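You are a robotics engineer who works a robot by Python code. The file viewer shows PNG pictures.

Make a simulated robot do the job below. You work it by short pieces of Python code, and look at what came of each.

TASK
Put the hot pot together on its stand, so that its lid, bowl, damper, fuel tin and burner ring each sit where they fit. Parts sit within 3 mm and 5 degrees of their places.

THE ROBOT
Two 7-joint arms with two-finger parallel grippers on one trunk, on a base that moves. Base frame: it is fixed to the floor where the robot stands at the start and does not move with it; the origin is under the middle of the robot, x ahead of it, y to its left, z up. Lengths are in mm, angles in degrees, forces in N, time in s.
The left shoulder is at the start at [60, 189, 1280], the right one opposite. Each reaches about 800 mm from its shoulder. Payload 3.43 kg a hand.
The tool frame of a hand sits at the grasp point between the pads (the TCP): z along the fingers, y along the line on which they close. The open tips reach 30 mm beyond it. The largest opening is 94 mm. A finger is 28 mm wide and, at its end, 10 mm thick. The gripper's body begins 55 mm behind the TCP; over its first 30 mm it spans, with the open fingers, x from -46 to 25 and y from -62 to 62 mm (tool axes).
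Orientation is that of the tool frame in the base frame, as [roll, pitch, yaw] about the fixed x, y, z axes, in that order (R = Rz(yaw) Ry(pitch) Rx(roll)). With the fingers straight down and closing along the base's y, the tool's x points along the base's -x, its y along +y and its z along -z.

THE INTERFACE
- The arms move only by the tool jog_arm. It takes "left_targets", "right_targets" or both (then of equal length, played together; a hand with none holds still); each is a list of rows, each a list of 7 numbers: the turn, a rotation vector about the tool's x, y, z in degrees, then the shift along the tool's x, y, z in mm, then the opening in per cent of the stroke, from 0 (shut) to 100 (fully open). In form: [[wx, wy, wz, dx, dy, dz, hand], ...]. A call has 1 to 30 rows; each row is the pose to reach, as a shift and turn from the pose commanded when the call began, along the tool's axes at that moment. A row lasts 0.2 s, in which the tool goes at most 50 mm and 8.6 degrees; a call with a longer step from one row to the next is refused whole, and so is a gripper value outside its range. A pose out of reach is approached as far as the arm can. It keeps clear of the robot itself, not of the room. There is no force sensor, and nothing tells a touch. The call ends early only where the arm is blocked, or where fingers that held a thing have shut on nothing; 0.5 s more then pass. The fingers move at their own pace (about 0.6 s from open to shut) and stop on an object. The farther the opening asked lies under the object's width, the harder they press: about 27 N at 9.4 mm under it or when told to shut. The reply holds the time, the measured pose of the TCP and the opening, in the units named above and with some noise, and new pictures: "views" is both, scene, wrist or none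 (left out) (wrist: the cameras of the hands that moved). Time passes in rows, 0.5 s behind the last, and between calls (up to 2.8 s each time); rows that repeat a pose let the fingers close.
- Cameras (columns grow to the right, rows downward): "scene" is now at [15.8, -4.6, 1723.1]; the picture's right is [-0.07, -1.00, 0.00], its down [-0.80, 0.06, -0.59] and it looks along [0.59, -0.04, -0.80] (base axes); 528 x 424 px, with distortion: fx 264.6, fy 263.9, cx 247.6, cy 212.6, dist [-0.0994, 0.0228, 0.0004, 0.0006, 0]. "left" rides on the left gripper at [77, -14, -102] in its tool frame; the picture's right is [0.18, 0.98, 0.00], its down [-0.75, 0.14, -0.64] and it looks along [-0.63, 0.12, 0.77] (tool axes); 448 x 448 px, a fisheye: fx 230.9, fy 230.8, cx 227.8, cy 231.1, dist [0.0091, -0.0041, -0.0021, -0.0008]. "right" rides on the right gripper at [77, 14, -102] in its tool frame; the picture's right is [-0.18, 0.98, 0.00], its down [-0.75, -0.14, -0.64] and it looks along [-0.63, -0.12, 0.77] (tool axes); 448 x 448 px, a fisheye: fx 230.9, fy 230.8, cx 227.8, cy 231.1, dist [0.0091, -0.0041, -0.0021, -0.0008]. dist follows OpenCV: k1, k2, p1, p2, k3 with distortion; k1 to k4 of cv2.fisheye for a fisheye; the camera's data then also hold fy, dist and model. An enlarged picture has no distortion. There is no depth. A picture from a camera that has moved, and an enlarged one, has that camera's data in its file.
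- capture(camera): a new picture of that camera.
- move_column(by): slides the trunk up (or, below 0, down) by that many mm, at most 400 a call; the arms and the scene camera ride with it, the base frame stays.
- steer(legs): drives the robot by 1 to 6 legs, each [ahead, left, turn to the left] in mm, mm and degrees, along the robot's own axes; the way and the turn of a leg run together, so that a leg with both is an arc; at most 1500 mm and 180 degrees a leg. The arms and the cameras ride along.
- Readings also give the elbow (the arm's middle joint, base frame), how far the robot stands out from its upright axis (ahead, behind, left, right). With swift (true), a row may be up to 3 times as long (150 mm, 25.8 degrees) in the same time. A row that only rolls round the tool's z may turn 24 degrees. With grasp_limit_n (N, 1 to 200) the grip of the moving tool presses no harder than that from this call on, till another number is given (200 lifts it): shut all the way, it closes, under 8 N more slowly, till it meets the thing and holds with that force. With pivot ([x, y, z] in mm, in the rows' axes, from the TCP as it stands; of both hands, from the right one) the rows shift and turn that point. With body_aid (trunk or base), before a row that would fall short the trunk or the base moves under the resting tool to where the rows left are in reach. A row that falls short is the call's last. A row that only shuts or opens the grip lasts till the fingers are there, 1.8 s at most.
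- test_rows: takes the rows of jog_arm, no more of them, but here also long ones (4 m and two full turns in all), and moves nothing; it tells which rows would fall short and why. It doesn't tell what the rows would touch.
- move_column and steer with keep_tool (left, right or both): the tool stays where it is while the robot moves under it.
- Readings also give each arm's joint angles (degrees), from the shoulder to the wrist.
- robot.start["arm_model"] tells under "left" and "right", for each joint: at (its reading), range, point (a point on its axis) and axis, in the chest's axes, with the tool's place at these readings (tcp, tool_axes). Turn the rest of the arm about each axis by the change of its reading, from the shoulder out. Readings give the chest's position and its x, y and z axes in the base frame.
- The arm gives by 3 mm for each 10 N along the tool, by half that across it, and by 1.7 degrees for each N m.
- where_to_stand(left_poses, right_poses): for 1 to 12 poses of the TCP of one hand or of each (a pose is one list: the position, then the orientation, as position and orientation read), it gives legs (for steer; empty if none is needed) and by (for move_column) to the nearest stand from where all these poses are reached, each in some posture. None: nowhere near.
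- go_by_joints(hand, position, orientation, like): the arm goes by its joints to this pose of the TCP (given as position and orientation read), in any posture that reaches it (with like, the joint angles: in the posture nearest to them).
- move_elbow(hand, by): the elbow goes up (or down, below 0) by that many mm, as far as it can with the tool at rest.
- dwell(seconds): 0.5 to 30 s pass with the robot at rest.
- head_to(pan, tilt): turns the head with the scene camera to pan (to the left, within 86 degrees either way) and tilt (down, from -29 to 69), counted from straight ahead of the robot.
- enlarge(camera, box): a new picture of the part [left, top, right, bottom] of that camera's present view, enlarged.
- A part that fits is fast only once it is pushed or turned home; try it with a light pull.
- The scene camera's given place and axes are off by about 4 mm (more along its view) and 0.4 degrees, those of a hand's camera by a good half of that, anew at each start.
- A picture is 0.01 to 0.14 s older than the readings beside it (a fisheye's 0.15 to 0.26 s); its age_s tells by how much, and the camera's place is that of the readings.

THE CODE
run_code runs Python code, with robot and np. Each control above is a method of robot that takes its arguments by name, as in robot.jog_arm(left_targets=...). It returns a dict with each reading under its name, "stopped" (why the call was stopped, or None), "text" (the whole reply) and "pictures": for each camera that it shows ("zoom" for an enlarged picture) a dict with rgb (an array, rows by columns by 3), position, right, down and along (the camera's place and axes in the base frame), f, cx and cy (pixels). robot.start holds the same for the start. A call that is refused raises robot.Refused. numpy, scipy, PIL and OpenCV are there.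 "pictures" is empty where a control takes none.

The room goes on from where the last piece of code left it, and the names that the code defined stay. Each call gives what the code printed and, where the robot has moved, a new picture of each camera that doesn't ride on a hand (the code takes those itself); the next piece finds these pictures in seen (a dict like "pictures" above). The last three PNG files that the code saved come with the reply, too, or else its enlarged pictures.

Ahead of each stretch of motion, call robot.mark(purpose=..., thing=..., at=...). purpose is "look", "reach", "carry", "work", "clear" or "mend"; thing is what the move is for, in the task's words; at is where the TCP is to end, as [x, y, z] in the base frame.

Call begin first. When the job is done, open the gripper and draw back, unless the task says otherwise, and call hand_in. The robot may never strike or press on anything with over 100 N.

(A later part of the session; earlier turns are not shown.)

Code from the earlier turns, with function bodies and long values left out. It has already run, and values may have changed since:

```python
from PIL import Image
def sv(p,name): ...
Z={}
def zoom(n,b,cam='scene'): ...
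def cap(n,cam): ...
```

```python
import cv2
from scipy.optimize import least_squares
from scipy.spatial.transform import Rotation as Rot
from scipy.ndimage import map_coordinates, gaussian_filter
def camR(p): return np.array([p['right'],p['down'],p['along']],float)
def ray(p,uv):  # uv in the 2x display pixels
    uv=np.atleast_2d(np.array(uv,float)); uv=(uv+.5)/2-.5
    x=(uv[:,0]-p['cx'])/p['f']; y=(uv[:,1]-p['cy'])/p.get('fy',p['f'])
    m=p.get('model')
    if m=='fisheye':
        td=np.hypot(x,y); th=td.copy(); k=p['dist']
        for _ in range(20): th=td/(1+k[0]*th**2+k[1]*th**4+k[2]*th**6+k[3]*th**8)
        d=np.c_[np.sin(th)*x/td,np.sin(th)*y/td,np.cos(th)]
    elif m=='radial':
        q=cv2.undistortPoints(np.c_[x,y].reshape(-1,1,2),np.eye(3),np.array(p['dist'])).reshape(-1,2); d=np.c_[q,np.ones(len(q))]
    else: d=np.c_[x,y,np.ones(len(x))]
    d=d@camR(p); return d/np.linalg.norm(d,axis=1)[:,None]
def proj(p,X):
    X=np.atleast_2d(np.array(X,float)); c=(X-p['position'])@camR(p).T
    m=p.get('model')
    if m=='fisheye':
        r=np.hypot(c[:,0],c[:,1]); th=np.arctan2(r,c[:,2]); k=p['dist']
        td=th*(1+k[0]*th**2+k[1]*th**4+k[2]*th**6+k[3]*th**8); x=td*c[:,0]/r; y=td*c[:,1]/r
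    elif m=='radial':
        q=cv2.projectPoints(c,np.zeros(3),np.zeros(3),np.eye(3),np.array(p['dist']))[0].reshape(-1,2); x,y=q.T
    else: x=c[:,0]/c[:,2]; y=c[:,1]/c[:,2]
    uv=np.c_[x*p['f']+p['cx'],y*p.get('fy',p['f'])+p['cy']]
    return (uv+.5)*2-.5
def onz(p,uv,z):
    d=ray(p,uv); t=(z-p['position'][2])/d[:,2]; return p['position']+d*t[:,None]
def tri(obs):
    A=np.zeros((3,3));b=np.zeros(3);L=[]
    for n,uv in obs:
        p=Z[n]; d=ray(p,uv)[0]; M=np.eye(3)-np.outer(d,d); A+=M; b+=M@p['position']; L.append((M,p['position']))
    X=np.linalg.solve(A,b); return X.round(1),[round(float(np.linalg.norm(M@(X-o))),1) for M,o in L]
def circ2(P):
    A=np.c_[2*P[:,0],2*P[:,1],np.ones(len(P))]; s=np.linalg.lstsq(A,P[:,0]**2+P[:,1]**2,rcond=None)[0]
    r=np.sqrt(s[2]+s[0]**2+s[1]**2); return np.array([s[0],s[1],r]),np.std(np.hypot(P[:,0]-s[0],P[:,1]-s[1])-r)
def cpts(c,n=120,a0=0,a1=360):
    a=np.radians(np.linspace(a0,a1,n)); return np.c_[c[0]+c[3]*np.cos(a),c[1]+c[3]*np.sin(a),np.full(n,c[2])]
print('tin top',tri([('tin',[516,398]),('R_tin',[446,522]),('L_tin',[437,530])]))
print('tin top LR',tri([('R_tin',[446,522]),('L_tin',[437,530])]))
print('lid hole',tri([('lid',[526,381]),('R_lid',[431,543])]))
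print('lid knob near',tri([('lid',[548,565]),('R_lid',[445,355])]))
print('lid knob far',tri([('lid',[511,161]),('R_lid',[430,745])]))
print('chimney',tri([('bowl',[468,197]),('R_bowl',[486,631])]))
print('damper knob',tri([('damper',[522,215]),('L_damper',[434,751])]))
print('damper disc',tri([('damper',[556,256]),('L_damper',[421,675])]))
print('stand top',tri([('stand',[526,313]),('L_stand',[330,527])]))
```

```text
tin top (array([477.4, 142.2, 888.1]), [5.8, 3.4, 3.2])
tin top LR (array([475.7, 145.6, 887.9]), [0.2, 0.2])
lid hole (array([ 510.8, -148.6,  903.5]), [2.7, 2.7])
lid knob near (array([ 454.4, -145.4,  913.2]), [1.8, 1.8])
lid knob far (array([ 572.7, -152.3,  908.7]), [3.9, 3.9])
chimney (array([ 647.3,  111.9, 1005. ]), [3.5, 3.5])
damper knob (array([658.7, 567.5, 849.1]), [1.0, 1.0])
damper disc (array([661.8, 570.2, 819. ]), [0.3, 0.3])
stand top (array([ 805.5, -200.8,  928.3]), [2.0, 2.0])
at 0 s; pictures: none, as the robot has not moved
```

```python
from PIL import ImageDraw
def big(n):
    im=Image.fromarray(np.asarray(Z[n]['rgb']).astype(np.uint8)); return im.resize((im.width*2,im.height*2),Image.LANCZOS)
def snap(n,c,w=5,N=120,arcs=None,mask=None,thr=1.0):
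    p=Z[n]; I=np.asarray(big(n)).astype(float); I=np.stack([gaussian_filter(I[...,k],1.2) for k in range(3)],-1)
    a=np.linspace(0,360,N,endpoint=False)
    if arcs is not None:
        k=np.zeros(N,bool)
        for a0,a1 in arcs: k|=((a-a0)%360)<=((a1-a0)%360)
        a=a[k]
    a=np.radians(a); E=np.c_[np.cos(a),np.sin(a),0*a]; T=np.c_[-np.sin(a),np.cos(a),0*a]
    X=np.array(c[:3])+c[3]*E; u=proj(p,X); t=proj(p,X+T*.05)-u; t/=np.linalg.norm(t,axis=1)[:,None]; nn=np.c_[-t[:,1],t[:,0]]
    s=np.arange(-w-1,w+1.01,.25); out=[]
    for ui,ni in zip(u,nn):
        if not(8<ui[0]<I.shape[1]-8 and 8<ui[1]<I.shape[0]-8): continue
        if mask is not None and not mask(*ui): continue
        q=ui+s[:,None]*ni; v=np.stack([map_coordinates(I[...,k],[q[:,1],q[:,0]],order=1) for k in range(3)],-1)
        g=np.linalg.norm(v[8:]-v[:-8],axis=1)/2; ss=s[4:-4]; j=np.argmax(g*np.exp(-.5*(ss/(w*1.0))**2))
        while 0<j<len(g)-1 and max(g[j-1],g[j+1])>g[j]: j+= 1 if g[j+1]>g[j-1] else -1
        if 0<j<len(g)-1 and g[j]>thr: out.append(ui+ss[j]*ni)
    return np.array(out)
OBS={}
def edge(n,name,pts,z,w=4,mask=None,partial=False,manual=False):
    p=Z[n]; P=onz(p,pts,z); c,_=circ2(P); arcs=None
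    if manual: e=np.array(pts,float)
    else:
        if partial:
            a=np.sort(np.degrees(np.arctan2(P[:,1]-c[1],P[:,0]-c[0]))%360); g=np.diff(np.r_[a,a[0]+360]); j=np.argmax(g); arcs=[(a[(j+1)%len(a)],a[j])]
        for ww in (w,3):
            e=snap(n,[c[0],c[1],z,c[2]],ww,arcs=arcs,mask=mask); P=onz(p,e,z)
            for _ in range(3):
                c,s=circ2(P); r=np.abs(np.hypot(P[:,0]-c[0],P[:,1]-c[1])-c[2]); k=r<max(2.2*s,.05); P=P[k]; e=e[k]
    c,s=circ2(P)
    OBS[(n,name)]=e; print(n,name,'z',z,c.round(1),'sd %.2f'%s,len(e)); return c
def show(n,circs=(),pts=(),p=None,fn=None):
    im=big(n); d=ImageDraw.Draw(im); p=p or Z[n]
    for (m,name),e in OBS.items():
        if m==n:
            for u in e: d.ellipse([u[0]-1,u[1]-1,u[0]+1,u[1]+1],fill=(255,0,0))
    for c in circs: d.line([tuple(u) for u in proj(p,cpts(c))],fill=(0,255,0))
    for X in pts:
        u=proj(p,X)[0]; d.ellipse([u[0]-3,u[1]-3,u[0]+3,u[1]+3],outline=(255,255,0))
    im.save(fn or n+'_o.png')
edge('tin','tin_pink',[[350,410],[535,251],[681,380],[500,546],[400,302],[630,495]],885)
edge('tin','tin_top',[[332,415],[535,237],[699,380],[500,562],[390,292]],885)
edge('tin','tin_bot',[[420,635],[480,681],[550,695],[640,673],[700,625],[735,560]],835,partial=True)
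edge('R_tin','tin_pink',[[327,580],[380,628],[500,574],[566,462],[515,418],[400,466]],885)
edge('R_tin','tin_top',[[312,585],[375,638],[505,582],[579,460],[518,405]],885)
edge('R_tin','tin_bot',[[197,520],[207,475],[250,417],[310,370],[370,354]],835,partial=True)
edge('L_tin','tin_pink',[[276,475],[370,388],[500,433],[598,590],[500,673],[370,625]],885)
edge('L_tin','tin_top',[[259,470],[365,372],[614,590],[505,686],[360,630]],885)
edge('L_tin','tin_bot',[[490,284],[560,289],[640,334],[700,400],[727,480]],835,partial=True)
edge('lid','lid_out',[[142,420],[500,111],[902,460],[550,767],[250,660],[800,245]],850)
edge('lid','lid_hole',[[422,378],[525,293],[631,388],[533,471],[450,440]],890)
edge('R_lid','lid_out',[[70,520],[470,152],[779,420],[370,790],[200,262],[170,722]],850,mask=lambda u,v:not(u>570 and v>460))
edge('R_lid','lid_hole',[[333,555],[445,456],[530,525],[420,628],[360,493]],890)
edge('bowl','chim_in',[[388,203],[475,135],[547,190],[460,258],[410,160]],1000)
edge('bowl','chim_out',[[373,205],[395,250],[460,269],[530,247],[562,190]],1000,partial=True)
edge('bowl','bowl_out',[[134,440],[570,118],[888,380],[480,714],[200,600],[800,590],[250,232]],900)
edge('bowl','bowl_in',[[163,440],[600,140],[859,380],[480,688],[250,265],[800,555]],900,mask=lambda u,v:not(370<u<570 and v<300))
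edge('R_bowl','chim_in',[[420,650],[452,672],[520,650],[552,610],[520,590],[460,607]],1000)
edge('R_bowl','chim_out',[[408,655],[450,679],[525,657],[565,608],[520,582]],1000)
edge('R_bowl','bowl_out',[[130,418],[300,296],[480,257],[600,286],[642,360],[580,500]],900,partial=True)
edge('stand','stand_top_out',[[266,300],[510,129],[788,325],[550,500],[330,430],[700,197]],925)
edge('stand','stand_base',[[192,540],[230,665],[350,752],[520,785],[700,742],[801,580]],830,partial=True)
edge('L_stand','stand_top_out',[[154,470],[220,443],[400,480],[508,580],[430,614],[250,565]],925)
edge('damper','damp_disc',[[458,270],[480,225],[600,179],[655,225],[620,295],[560,328]],830,mask=lambda u,v:u>575 or(u<480 and v<272))
edge('L_damper','damp_disc',[[298,685],[430,584],[545,665],[500,738],[340,748],[340,615]],830,mask=lambda u,v:not(380<u<488 and v>700))
for n in ['bowl','stand','L_stand']: show(n)
```

```text
tin tin_pink z 885 [483.1 138.2  22.7] sd 0.07 116
tin tin_top z 885 [482.9 138.1  25.2] sd 0.06 110
tin tin_bot z 835 [487.8 139.3  25.4] sd 0.04 39
R_tin tin_pink z 885 [478.4 148.1  22.6] sd 0.08 119
R_tin tin_top z 885 [478.2 147.8  25.1] sd 0.05 112
R_tin tin_bot z 835 [482.5 154.9  25.6] sd 0.05 37
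L_tin tin_pink z 885 [478.  143.8  22.9] sd 0.10 120
L_tin tin_top z 885 [477.8 143.9  25.3] sd 0.09 111
L_tin tin_bot z 835 [482.1 138.7  25.6] sd 0.04 36
lid lid_out z 850 [ 534.2 -154.9  100.8] sd 0.43 120
lid lid_hole z 890 [ 522.5 -151.2   26.7] sd 0.09 98
R_lid lid_out z 850 [ 528.9 -143.5  100. ] sd 0.12 81
R_lid lid_hole z 890 [ 516.5 -146.7   26. ] sd 0.07 108
bowl chim_in z 1000 [656.6 112.2  20. ] sd 0.08 109
bowl chim_out z 1000 [656.4 112.3  23.5] sd 0.08 60
bowl bowl_out z 900 [670.9 113.8 102.7] sd 0.25 94
bowl bowl_in z 900 [671.  114.1  94.7] sd 0.29 97
R_bowl chim_in z 1000 [648.7 115.9  19.7] sd 0.09 114
R_bowl chim_out z 1000 [648.7 115.9  23.2] sd 0.11 112
R_bowl bowl_out z 900 [668.4 129.5 105.4] sd 0.33 45
stand stand_top_out z 925 [ 812.5 -201.    58.3] sd 0.28 88
stand stand_base z 830 [ 825.9 -205.2   74.6] sd 0.13 56
L_stand stand_top_out z 925 [ 809.7 -203.2   59.2] sd 0.30 85
damper damp_disc z 830 [654.9 564.   30.4] sd 0.12 62
L_damper damp_disc z 830 [653.2 565.5  31.5] sd 0.08 96
at 0 s; pictures: bowl_o.png, stand_o.png, L_stand_o.png
```

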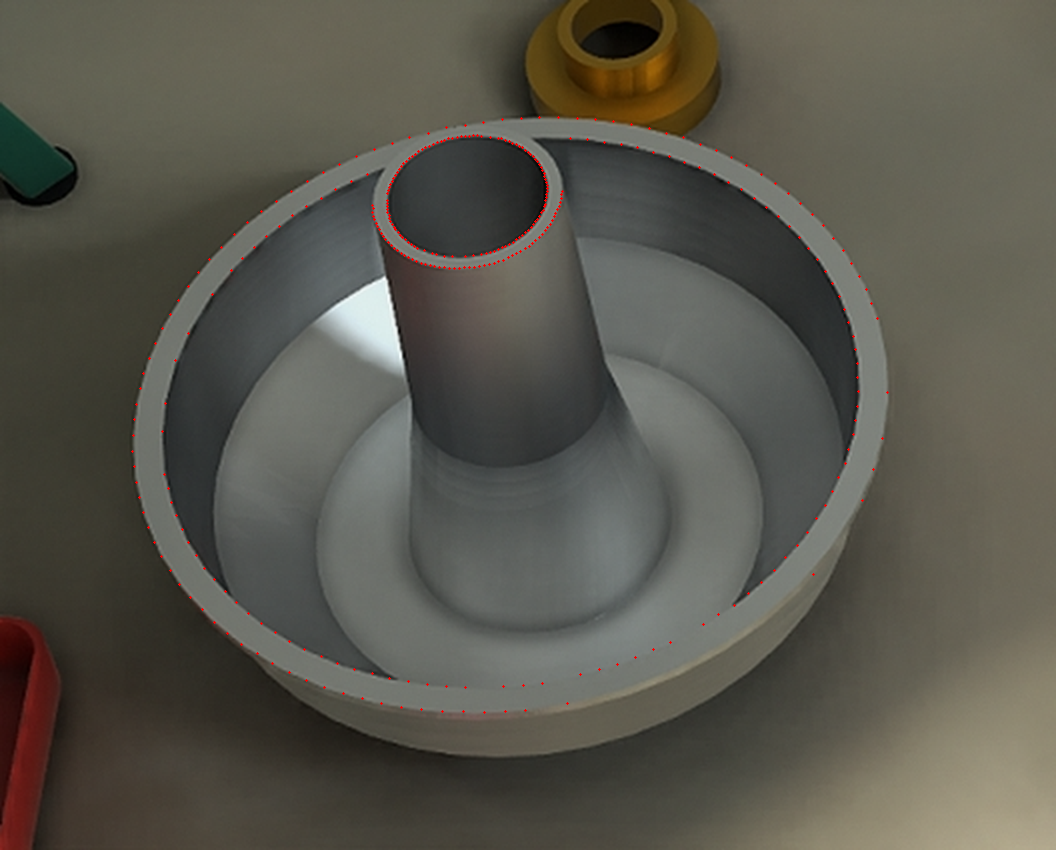

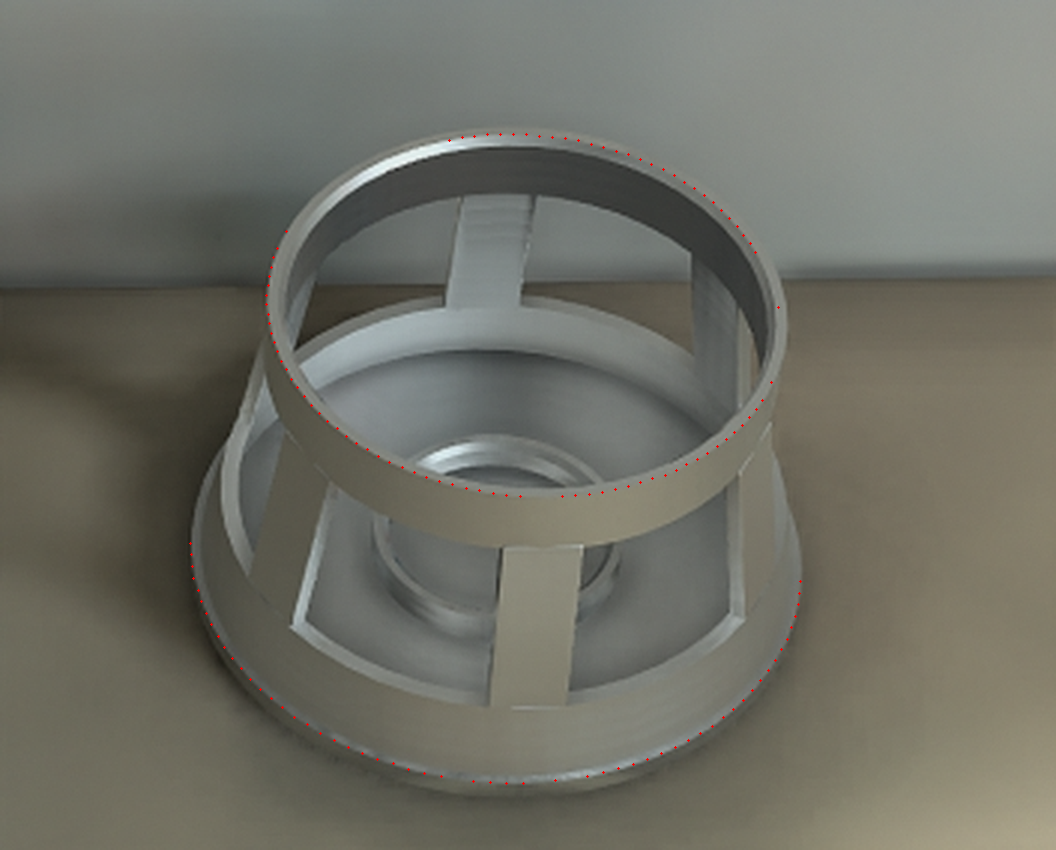

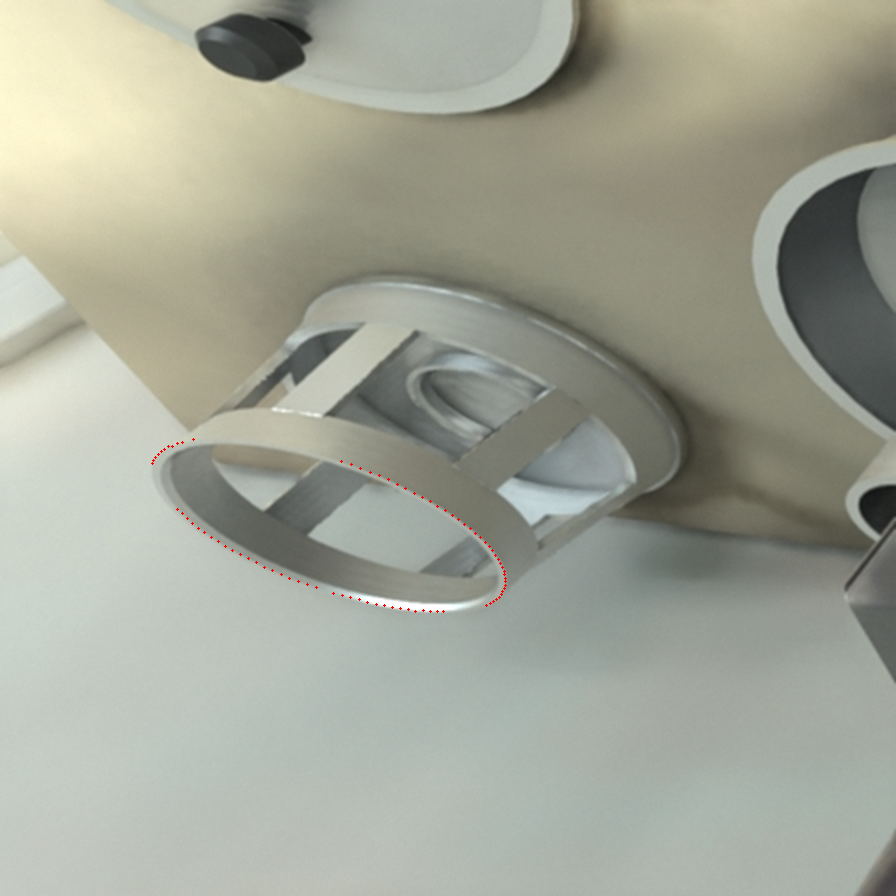

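```python
edge('ring','ring_in',[[446,370],[535,299],[613,352],[525,422],[480,315]],870)
edge('ring','ring_neck',[[421,372],[535,282],[638,350],[525,440],[450,420]],870)
edge('ring','ring_out',[[366,430],[400,345],[650,308],[713,400],[650,503],[530,538],[400,500]],860,mask=lambda u,v:not(440<u<600 and v<340))
edge('ring','ring_neckb',[[434,440],[470,480],[530,492],[600,472],[642,420]],860,partial=True)
edge('ring','ring_bot',[[718,460],[710,495],[690,530],[655,558]],845,manual=True)
edge('bowl','chim_knee',[[414,425],[450,458],[500,467],[570,447],[605,400]],900,partial=True)
edge('bowl','bowl_knee',[[215,510],[250,395],[340,300],[600,238],[730,283],[830,410]],870,mask=lambda u,v:(u<380 or u>590) and v<(560 if u<400 else 440))
edge('bowl','bowl_floor',[[318,540],[345,455],[395,402],[640,360],[730,420],[764,510],[740,590],[360,655]],850,mask=lambda u,v:(u<400 or u>630) and v<(660 if u<400 else 590))
edge('R_bowl','bowl_in',[[150,420],[300,316],[480,278],[580,300],[618,370],[560,497]],900,partial=True)
edge('R_bowl','bowl_knee',[[513,285],[528,330],[520,385],[490,437],[455,475]],870,partial=True)
edge('lid','lid_cone',[[177,420],[470,140],[866,455],[550,732],[280,640],[800,625]],850,mask=lambda u,v:not(460<u<560 and v<200))
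edge('R_lid','lid_cone',[[101,520],[470,190],[744,400],[350,765],[200,310],[170,690]],850,mask=lambda u,v:not(u>380 and v>420))
edge('stand','stand_top_out',[[266,300],[510,129],[788,325],[550,500],[330,430],[700,191],[283,235],[380,154],[600,139],[775,385],[700,467],[440,487],[280,365]],925,manual=True)
edge('stand','stand_band_o',[[340,488],[400,525],[470,545],[600,544],[680,520],[735,480]],905,partial=True,mask=lambda u,v:not(490<u<590))
edge('stand','stand_band_i',[[325,252],[380,215],[450,196],[550,197],[620,215],[685,247]],905,partial=True,mask=lambda u,v:not(450<u<545))
OBS.pop(('L_stand','stand_top_out'))
edge('L_stand','stand_top_out',[[153,468],[170,449],[220,443],[310,454],[400,480],[480,535],[508,580],[490,605],[430,614],[340,599],[250,565],[180,515]],925,manual=True)
edge('L_stand','stand_base',[[305,318],[340,287],[400,280],[520,315],[630,380],[680,450],[660,486]],835,partial=True)
AX={'chim':'bowl'}
def axis_of(name): 
    a=name.split('_')[0]; return AX.get(a,a)
def camid(n): return 'L' if n.startswith('L') else 'R' if n.startswith('R') else 'S'
def corr(p,e):
    R=camR(p); q=dict(p); q['position']=p['position']+e[:3]@R; R2=Rot.from_rotvec(np.radians(e[3:])).as_matrix().T@R
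    q['right'],q['down'],q['along']=R2; return q
CAM={k:np.zeros(6) for k in 'SLR'}; AXY={}; CZR={}; POSE={}; GRP={}
PRI={'S':np.array([3,3,5,.3,.3,.3]),'L':np.array([2,2,3,.2,.2,.2]),'R':np.array([2,2,3,.2,.2,.2])}
PP=np.array([.3,.3,.3,.05,.05,.05])
Z0={'tin_pink':885,'tin_top':885,'tin_bot':843,'lid_out':850,'lid_cone':850,'lid_hole':880,'chim_in':1000,'chim_out':1000,'chim_knee':910,'bowl_out':915,'bowl_in':915,'bowl_knee':880,'bowl_floor':860,'stand_top_out':930,'stand_band_o':915,'stand_band_i':915,'stand_base':845,'damp_disc':850,'ring_in':872,'ring_neck':872,'ring_out':858,'ring_neckb':858,'ring_bot':843}
EQZ=[('tin_pink','tin_top',.4),('chim_in','chim_out',.1),('bowl_out','bowl_in',.2),('ring_in','ring_neck',.1),('ring_out','ring_neckb',.1),('ring_bot','tin_bot',.3),('stand_band_o','stand_band_i',.2),('lid_out','lid_cone',.5)]
EQR=[('tin_top','tin_bot',.1),('ring_out','ring_bot',.1)]
EXTRA=[lambda A,C:[(C['damp_disc'][0]-C['tin_bot'][0]-12)/6]]
def grp(n): return GRP.get(n,camid(n)+'0')
def view(n): return corr(Z[n],CAM[camid(n)]+POSE.get(grp(n),np.zeros(6)))
def BA(verbose=True):
    names=sorted({k[1] for k in OBS}); axes=sorted({axis_of(k) for k in names}); gs=sorted({grp(k[0]) for k in OBS})
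    for (n,name),e in OBS.items():
        if name not in CZR:
            c,_=circ2(onz(view(n),e,Z0[name])); CZR[name]=np.array([Z0[name],c[2]]); AXY.setdefault(axis_of(name),c[:2])
    D={k:ray(Z[k[0]],e[::max(1,len(e)//30)])@np.linalg.inv(camR(Z[k[0]])) for k,e in OBS.items()}
    x0=np.concatenate([CAM[k] for k in 'SLR']+[POSE.get(g,np.zeros(6)) for g in gs]+[AXY[a] for a in axes]+[CZR[n] for n in names])
    def un(x):
        c={k:x[6*i:6*i+6] for i,k in enumerate('SLR')}; o=18
        G={g:x[o+6*i:o+6*i+6] for i,g in enumerate(gs)}; o+=6*len(gs)
        A={a:x[o+2*i:o+2*i+2] for i,a in enumerate(axes)}; o+=2*len(axes)
        C={a:x[o+2*i:o+2*i+2] for i,a in enumerate(names)}; return c,G,A,C
    def res(x,rep=False):
        c,G,A,C=un(x); R=[c[k]/PRI[k] for k in 'SLR']+[G[g]/PP for g in gs]; V={}
        for (n,name),d in D.items():
            if n not in V: q=corr(Z[n],c[camid(n)]+G[grp(n)]); V[n]=(q['position'],camR(q))
            o,M=V[n]; d=d@M; z,r=C[name]; t=(z-o[2])/d[:,2]; P=o[:2]+d[:,:2]*t[:,None]-A[axis_of(name)]
            rr=np.linalg.norm(P,axis=1); e=P/rr[:,None]; w=np.abs(d[:,2])/np.hypot(d[:,2],(d[:,:2]*e).sum(1))
            v=(rr-r)*w
            if rep and np.sqrt(np.mean(v**2))>.25: print('  res',n,name,np.sqrt(np.mean(v**2)).round(2))
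            R.append(v/(.1+t*.00015)*np.sqrt(min(1,8/len(v))))
        R.append([(C[a][0]-C[b][0])/s for a,b,s in EQZ if a in C and b in C]); R.append([(C[a][1]-C[b][1])/s for a,b,s in EQR if a in C and b in C])
        for f in EXTRA: R.append(f(A,C))
        return np.concatenate(R)
    s=least_squares(res,x0,loss='soft_l1',f_scale=2,x_scale='jac',max_nfev=40); c,G,A,C=un(s.x); sd=un(np.sqrt(np.diag(np.linalg.pinv(s.jac.T@s.jac))))
    CAM.update(c);POSE.update(G);AXY.update(A);CZR.update(C); res(s.x,True); print('cost',round(s.cost,1))
    for k in 'SLR': print(k,c[k].round(2),sd[0][k].round(2))
    for a in axes:
        if verbose is True or a in verbose: print(a,A[a].round(1),sd[2][a].round(1),' | '.join('%s z%.1f(%.1f) r%.1f'%(n,C[n][0],sd[3][n][0],C[n][1]) for n in names if axis_of(n)==a))
def circ(name): return [*AXY[axis_of(name)],*CZR[name]]
BA()
```

```text
ring ring_in z 870 [837.5  89.4  14.1] sd 0.07 109
ring ring_neck z 870 [837.5  89.4  18.2] sd 0.09 103
ring ring_out z 860 [834.5  89.   29.5] sd 0.10 86
ring ring_neckb z 860 [834.4  89.   18.1] sd 0.08 41
ring ring_bot z 845 [835.6  87.4  27.6] sd 0.12 4
bowl chim_knee z 900 [674.1 114.9  26.7] sd 0.08 47
bowl bowl_knee z 870 [667.  112.8  87.3] sd 0.16 50
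bowl bowl_floor z 850 [665.  112.5  62.8] sd 0.16 59
R_bowl bowl_in z 900 [667.4 131.8  95.4] sd 0.11 52
R_bowl bowl_knee z 870 [662.2 125.8  88.3] sd 0.07 21
lid lid_cone z 850 [ 534.8 -155.    91.2] sd 0.18 106
R_lid lid_cone z 850 [ 528.9 -143.4   90.9] sd 0.09 76
stand stand_top_out z 925 [ 812.5 -201.4   59.6] sd 0.53 13
stand stand_band_o z 905 [ 816.5 -202.3   59.5] sd 0.08 24
stand stand_band_i z 905 [ 816.5 -203.    55.2] sd 0.14 24
L_stand stand_top_out z 925 [ 811.5 -203.3   60.3] sd 1.73 12
L_stand stand_base z 835 [ 819.9 -214.6   75.2] sd 0.28 59
  res lid lid_out 0.32
  res bowl bowl_out 0.31
  res R_bowl bowl_out 0.61
  res stand stand_top_out 0.51
  res bowl chim_knee 6.99
  res L_stand stand_top_out 0.85
cost 711.7
S [-3.36  0.74  2.46 -0.39 -0.35  0.18] [1.76 1.62 2.98 0.08 0.1  0.12]
L [-2.67 -0.78 -0.77 -0.01  0.42  0.24] [2.37 1.5  2.2  0.1  0.15 0.11]
R [ 1.12  0.57 -1.08  0.29 -0.07 -0.03] [1.89 1.48 2.12 0.08 0.11 0.11]
bowl [652.8 121.6] [2.8 2. ] bowl_floor z854.3(3.4) r62.1 | bowl_in z911.9(3.1) r92.4 | bowl_knee z876.4(3.3) r86.2 | bowl_out z911.1(3.1) r100.5 | chim_in z994.4(2.7) r19.9 | chim_knee z628.6(2592.8) r204.0 | chim_out z994.4(2.7) r23.5
damp [627.4 554.6] [3.4 3.8] damp_disc z858.9(4.1) r29.4
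lid [ 524.5 -143. ] [2.4 1.9] lid_cone z852.9(3.3) r90.1 | lid_hole z872.6(3.3) r27.0 | lid_out z852.5(3.4) r99.3
ring [824.2  98.9] [3.7 2.2] ring_bot z846.2(3.4) r29.2 | ring_in z872.0(3.3) r13.9 | ring_neck z872.0(3.3) r18.0 | ring_neckb z859.0(3.4) r18.0 | ring_out z859.0(3.4) r29.2
stand [ 797.2 -188.7] [3.9 2.3] stand_band_i z911.9(3.7) r53.7 | stand_band_o z911.9(3.7) r58.3 | stand_base z847.7(3.9) r72.2 | stand_top_out z927.8(3.5) r58.4
tin [475.  147.1] [2.1 1.8] tin_bot z846.2(3.4) r25.0 | tin_pink z887.1(3.2) r22.5 | tin_top z886.9(3.2) r25.0
at 0 s; pictures: none, as the robot has not moved
```

```python
CZR['chim_knee']=np.array([918.,26.]); OBS.pop(('L_stand','stand_top_out')); OBS.pop(('R_bowl','bowl_out'))
edge('L_stand','stand_band_i',[[214,460],[230,485],[260,510],[320,540],[370,560],[415,571]],912,partial=True,mask=lambda u,v:not(262<u<315))
BA()
for n in ['L_stand','R_bowl','stand']: show(n,[circ(k) for k in CZR],p=view(n))
S=view('a')
def A(u,v,z): return onz(S,[[2*u+.5,2*v+.5]],z)[0].round()
print('table corners',A(65,131,846),A(472,127,846),A(517,336,846))
print('press feet',A(187,208,850),A(212,164,850),A(154,176,850))
print('tray',A(160,223,865),A(213,223,865),A(207,278,865),A(148,278,865))
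```

```text
L_stand stand_band_i z 912 [ 804.8 -199.1   53.4] sd 0.12 23
  res lid lid_out 0.35
  res stand stand_top_out 0.44
cost 42.6
S [-2.82  1.19  1.63 -0.31 -0.37  0.21] [1.67 1.62 2.74 0.08 0.1  0.12]
L [-0.32  0.1  -0.52 -0.05  0.26  0.2 ] [1.88 1.48 2.16 0.1  0.15 0.11]
R [-0.79  0.44  0.02  0.19  0.08  0.03] [1.84 1.47 2.08 0.08 0.11 0.11]
bowl [654.3 121.6] [2.7 1.7] bowl_floor z854.5(3.2) r62.2 | bowl_in z911.9(2.9) r92.7 | bowl_knee z876.7(3.1) r86.2 | bowl_out z911.8(2.9) r100.5 | chim_in z994.4(2.6) r20.0 | chim_knee z916.0(3.0) r26.2 | chim_out z994.4(2.6) r23.6
damp [630.5 556.6] [3.3 3.4] damp_disc z857.1(3.9) r29.6
lid [ 526.4 -143.5] [2.3 1.8] lid_cone z851.7(3.1) r90.4 | lid_hole z871.4(3.0) r27.1 | lid_out z851.4(3.1) r99.6
ring [827.1  99. ] [3.5 1.9] ring_bot z845.4(3.2) r29.3 | ring_in z871.3(3.1) r14.0 | ring_neck z871.3(3.1) r18.0 | ring_neckb z858.2(3.1) r18.1 | ring_out z858.2(3.1) r29.3
stand [ 798.3 -189. ] [3.8 2.3] stand_band_i z912.8(3.6) r53.9 | stand_band_o z912.8(3.6) r58.3 | stand_base z849.0(3.8) r72.3 | stand_top_out z928.4(3.4) r58.6
tin [476.5 147.3] [2.1 1.6] tin_bot z845.4(3.2) r25.1 | tin_pink z886.4(3.0) r22.6 | tin_top z886.2(3.0) r25.1
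table corners [943. 650. 846.] [ 877. -357.  846.] [ 339. -324.  846.]
press feet [677. 317. 850.] [801. 274. 850.] [775. 404. 850.]
tray [631. 363. 865.] [622. 252. 865.] [492. 251. 865.] [501. 366. 865.]
at 0 s; pictures: L_stand_o.png, R_bowl_o.png, stand_o.png
```

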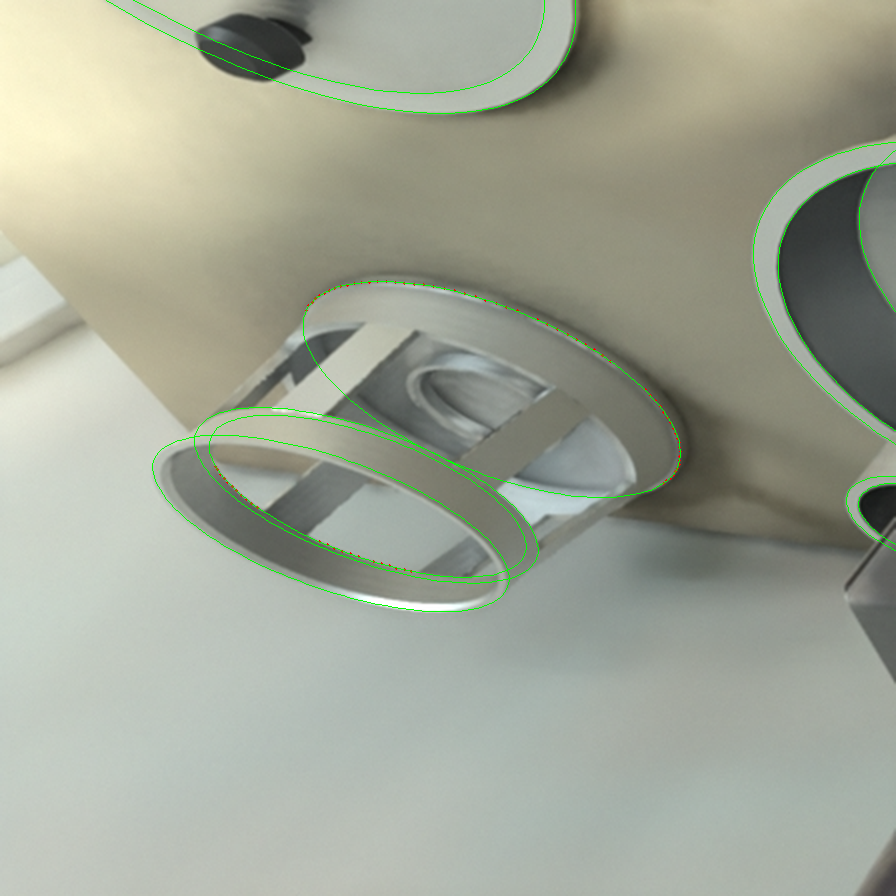

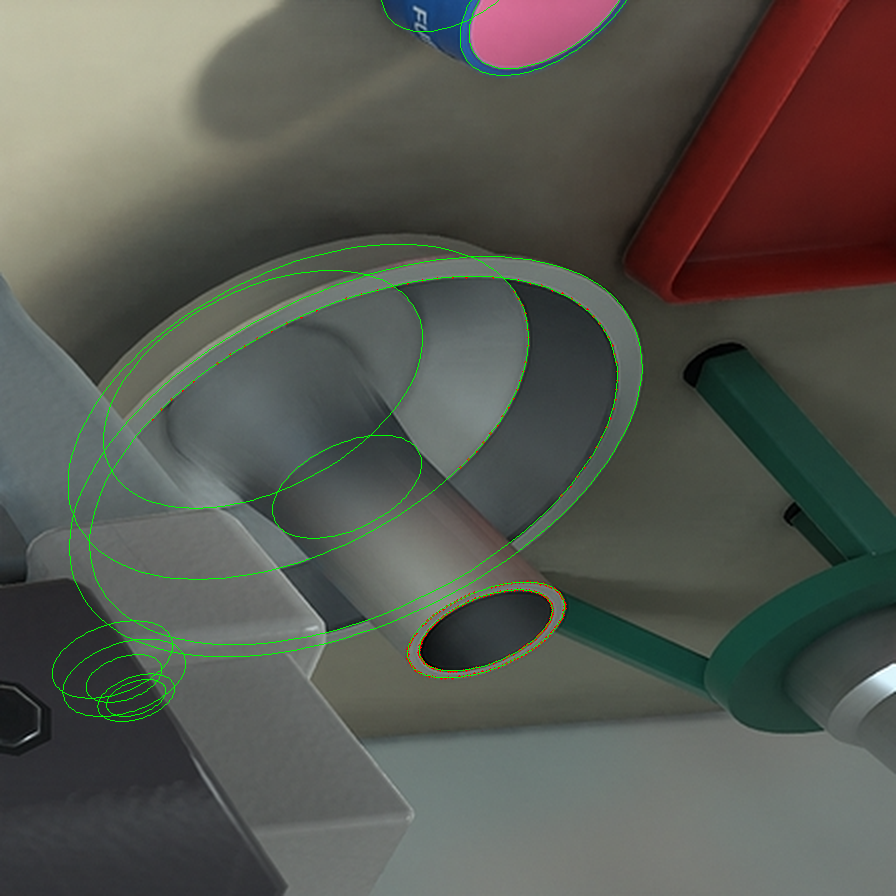

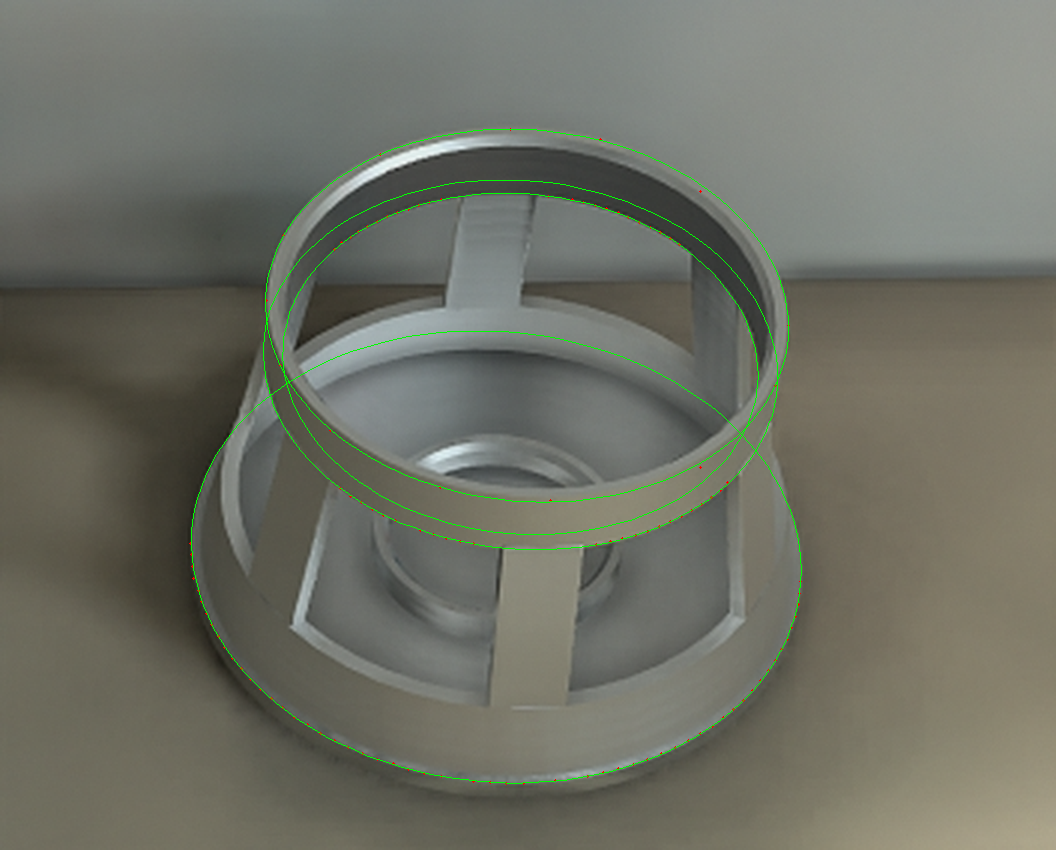

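```python
zoom('R_base',[170,0,400,130],'right')
zoom('legs',[60,260,350,345])
zoom('Rhand',[300,170,390,245]); Z['S_Rhand']=Z.pop('Rhand')
print(robot.where_to_stand(right_poses=[[798,-189,900,180,0,180],[798,-189,1140,180,0,180],[827,99,890,180,0,180],[654,122,990,180,0,180]])['text'])
print(robot.where_to_stand(left_poses=[[798,-189,900,180,0,180],[798,-189,1140,180,0,180],[827,99,890,180,0,180],[630,557,900,180,0,180]])['text'])
```

```text
R_base {'position': array([ 264.1, -216.2, 1307.7]), 'right': array([0.1839, 0.9829, 0.    ]), 'down': array([ 0.7541, -0.1411,  0.6413]), 'along': array([ 0.6304, -0.1179, -0.7673]), 'f': 175.8, 'cx': 70.8, 'cy': 376.7, 'age_s': 0.2} (448, 448, 3)
legs {'position': array([  15.8,   -4.6, 1723.1]), 'right': array([-7.250e-02, -9.974e-01,  5.000e-04]), 'down': array([-0.8025,  0.058 , -0.5938]), 'along': array([ 0.5922, -0.0435, -0.8046]), 'f': 453.2, 'cx': 345.7, 'cy': 49.2, 'age_s': 0.039} (425, 528, 3)
Rhand {'position': array([  15.8,   -4.6, 1723.1]), 'right': array([-7.250e-02, -9.974e-01,  5.000e-04]), 'down': array([-0.8025,  0.058 , -0.5938]), 'along': array([ 0.5922, -0.0435, -0.8046]), 'f': 1450.1, 'cx': -282.4, 'cy': 241.4, 'age_s': 0.039} (425, 528, 3)
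legs: [[375.0, 150.0, 0.0]]
by: 0.0
legs: [[375.0, 0.0, 0.0], [0.0, 0.0, -15.0]]
by: 0.0
at 0 s; pictures: scene, R_base.png, legs.png, Rhand.png
```

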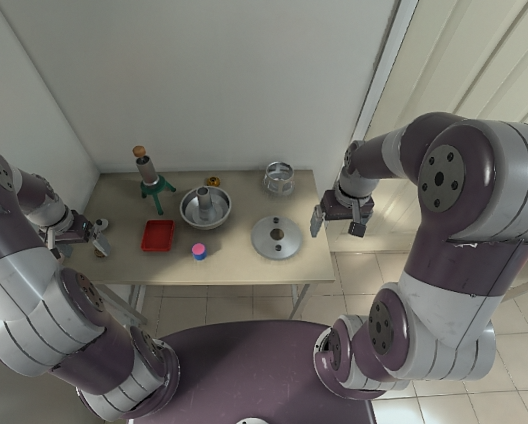

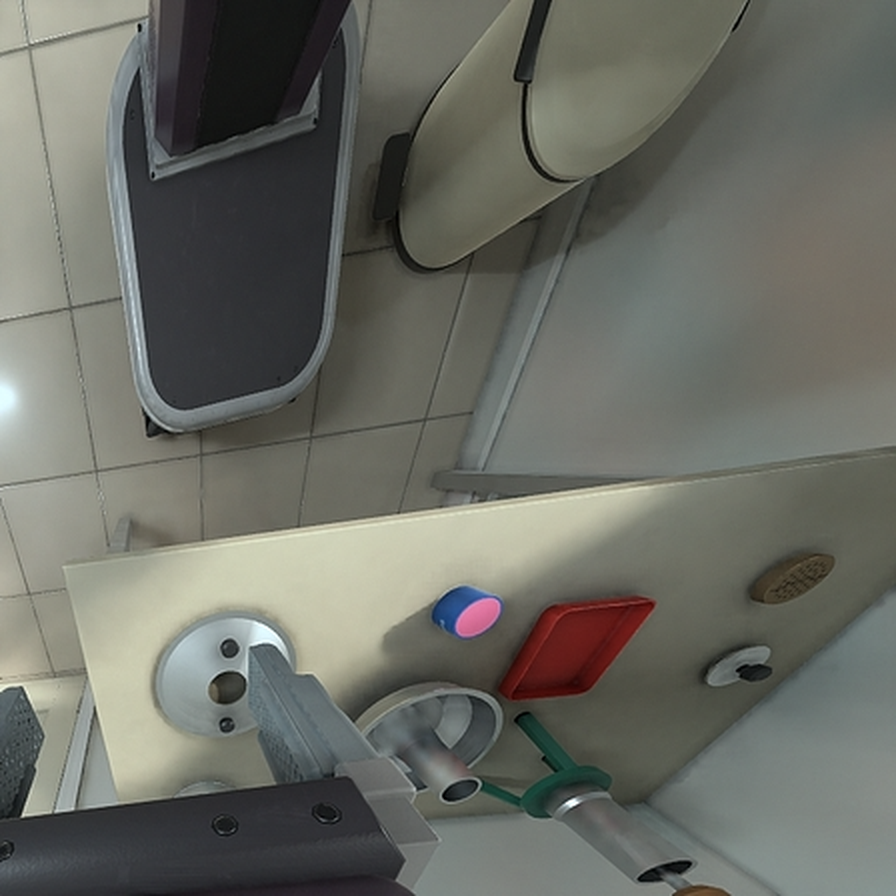

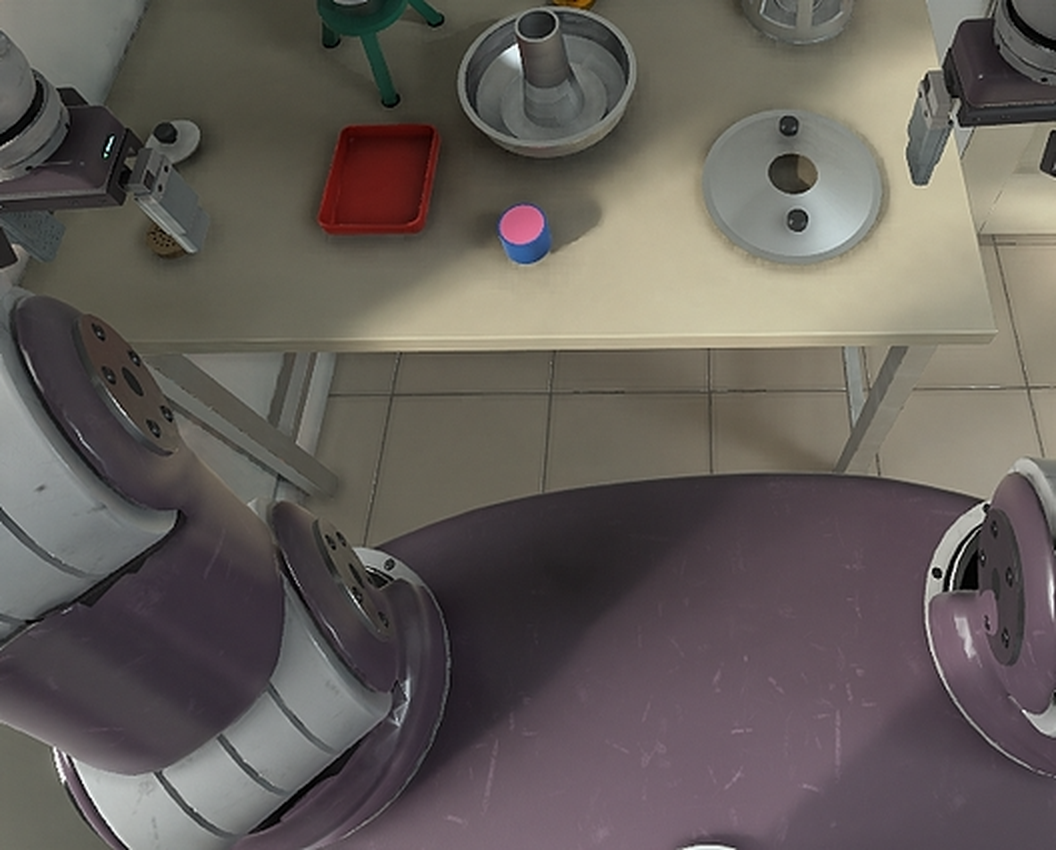

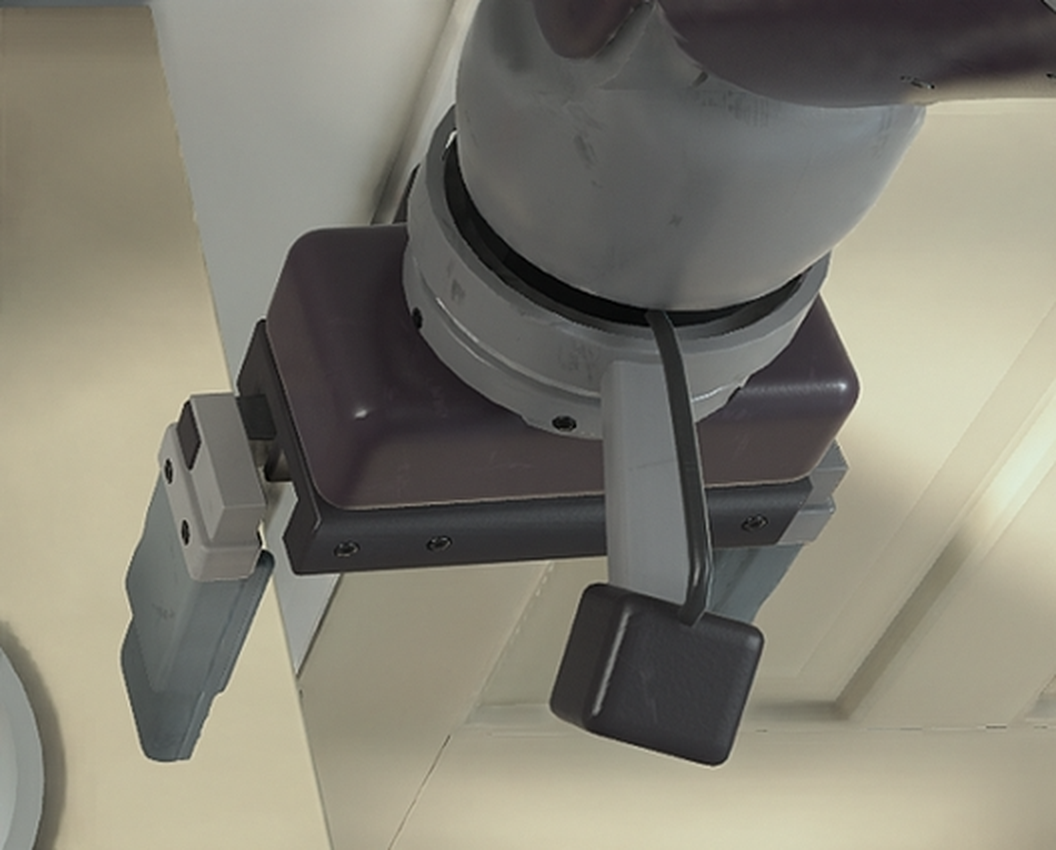

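```python
V=view('R_base')
for z in (200,250): print('base',z,onz(V,[[180,434],[135,380],[338,300],[260,405],[108,130],[358,50],[165,155],[300,115]],z).round()[:,:2].tolist())
print('legs',onz(V,[[122,517],[131,516],[433,480]],0).round(), 'bin',onz(V,[[395,235],[430,272],[376,215]],0).round(), 'wall',onz(V,[[475,440],[540,220]],0).round())
print('table edge',onz(V,[[66,568],[880,455],[890,603],[650,805]],845).round())
for n in list(Z): 
    if n!='R_base' and not n.startswith('c_'): pass
def triv(obs):
    A=np.zeros((3,3));b=np.zeros(3);L=[]
    for n,uv in obs:
        p=view(n); d=ray(p,uv)[0]; M=np.eye(3)-np.outer(d,d); A+=M; b+=M@p['position']; L.append((M,p['position']))
    X=np.linalg.solve(A,b); return X.round(1),[round(float(np.linalg.norm(M@(X-o))),1) for M,o in L]
print('press tube top',triv([('R_base',[663,872]),('b',[222,218])]))
print('knob near',triv([('lid',[548,565]),('R_lid',[445,355])]),'far',triv([('lid',[511,161]),('R_lid',[430,745])]))
def zat(n,cam,X,half,ref=None):
    p=ref or robot.capture(camera=cam)['pictures'][cam]; u=(proj(p,X)[0]+.5)/2-.5; H,W=p['rgb'].shape[:2]; hx=half*W/H
    b=[int(max(0,u[0]-hx)),int(max(0,u[1]-half)),int(min(W,u[0]+hx)),int(min(H,u[1]+half))]
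    r=robot.enlarge(camera=cam,box=b); Z[n]=r['pictures']['zoom']; big(n).save(n+'.png'); print(n,b); return Z[n]
zoom('R_f1',[280,150,400,300],'right')
zoom('R_f2',[70,175,180,305],'right')
zat('L_Rhand','left',[343,-231,1230],30) if False else None
zoom('L_lid',[0,135,50,215],'left')
```

```text
base 200 [[231.0, -119.0], [127.0, -205.0], [93.0, 211.0], [216.0, 63.0], [-162.0, -193.0], [-154.0, 201.0], [-122.0, -104.0], [-117.0, 118.0]]
base 250 [[233.0, -124.0], [133.0, -206.0], [101.0, 191.0], [218.0, 50.0], [-142.0, -194.0], [-135.0, 182.0], [-105.0, -109.0], [-100.0, 103.0]]
legs [[ 382. -300.    0.]
 [ 385. -272.    0.]
 [ 461.  618.    0.]] bin [[ -8. 395.   0.]
 [ 59. 486.   0.]
 [-42. 349.   0.]] wall [[388. 703.   0.]
 [ 29. 695.   0.]]
table edge [[ 343. -323.  845.]
 [ 395.  514.  845.]
 [ 573.  689.  845.]
 [ 953.  664.  845.]]
press tube top (array([ 756.1,  333.9, 1072.4]), [0.1, 0.1])
knob near (array([ 466.7, -140. ,  881.4]), [0.3, 0.3]) far (array([ 588.5, -147.3,  880.2]), [0.5, 0.5])
R_f1 {'position': array([ 264.1, -216.2, 1307.7]), 'right': array([0.1839, 0.9829, 0.    ]), 'down': array([ 0.7541, -0.1411,  0.6413]), 'along': array([ 0.6304, -0.1179, -0.7673]), 'f': 532.3, 'cx': -96.4, 'cy': 243.9, 'age_s': 0.2} (448, 448, 3)
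R_f2 {'position': array([ 264.1, -216.2, 1307.7]), 'right': array([0.1839, 0.9829, 0.    ]), 'down': array([ 0.7541, -0.1411,  0.6413]), 'along': array([ 0.6304, -0.1179, -0.7673]), 'f': 646.4, 'cx': 565.5, 'cy': 191.1, 'age_s': 0.2} (448, 448, 3)
L_lid {'position': array([ 275.7,  379.7, 1260.5]), 'right': array([-0.1843,  0.9829, -0.0012]), 'down': array([0.7546, 0.1422, 0.6406]), 'along': array([ 0.6298,  0.117 , -0.7679]), 'f': 623.8, 'cx': 1050.8, 'cy': 472.9, 'age_s': 0.195} (448, 448, 3)
at 0 s; pictures: R_f1.png, R_f2.png, L_lid.png
```

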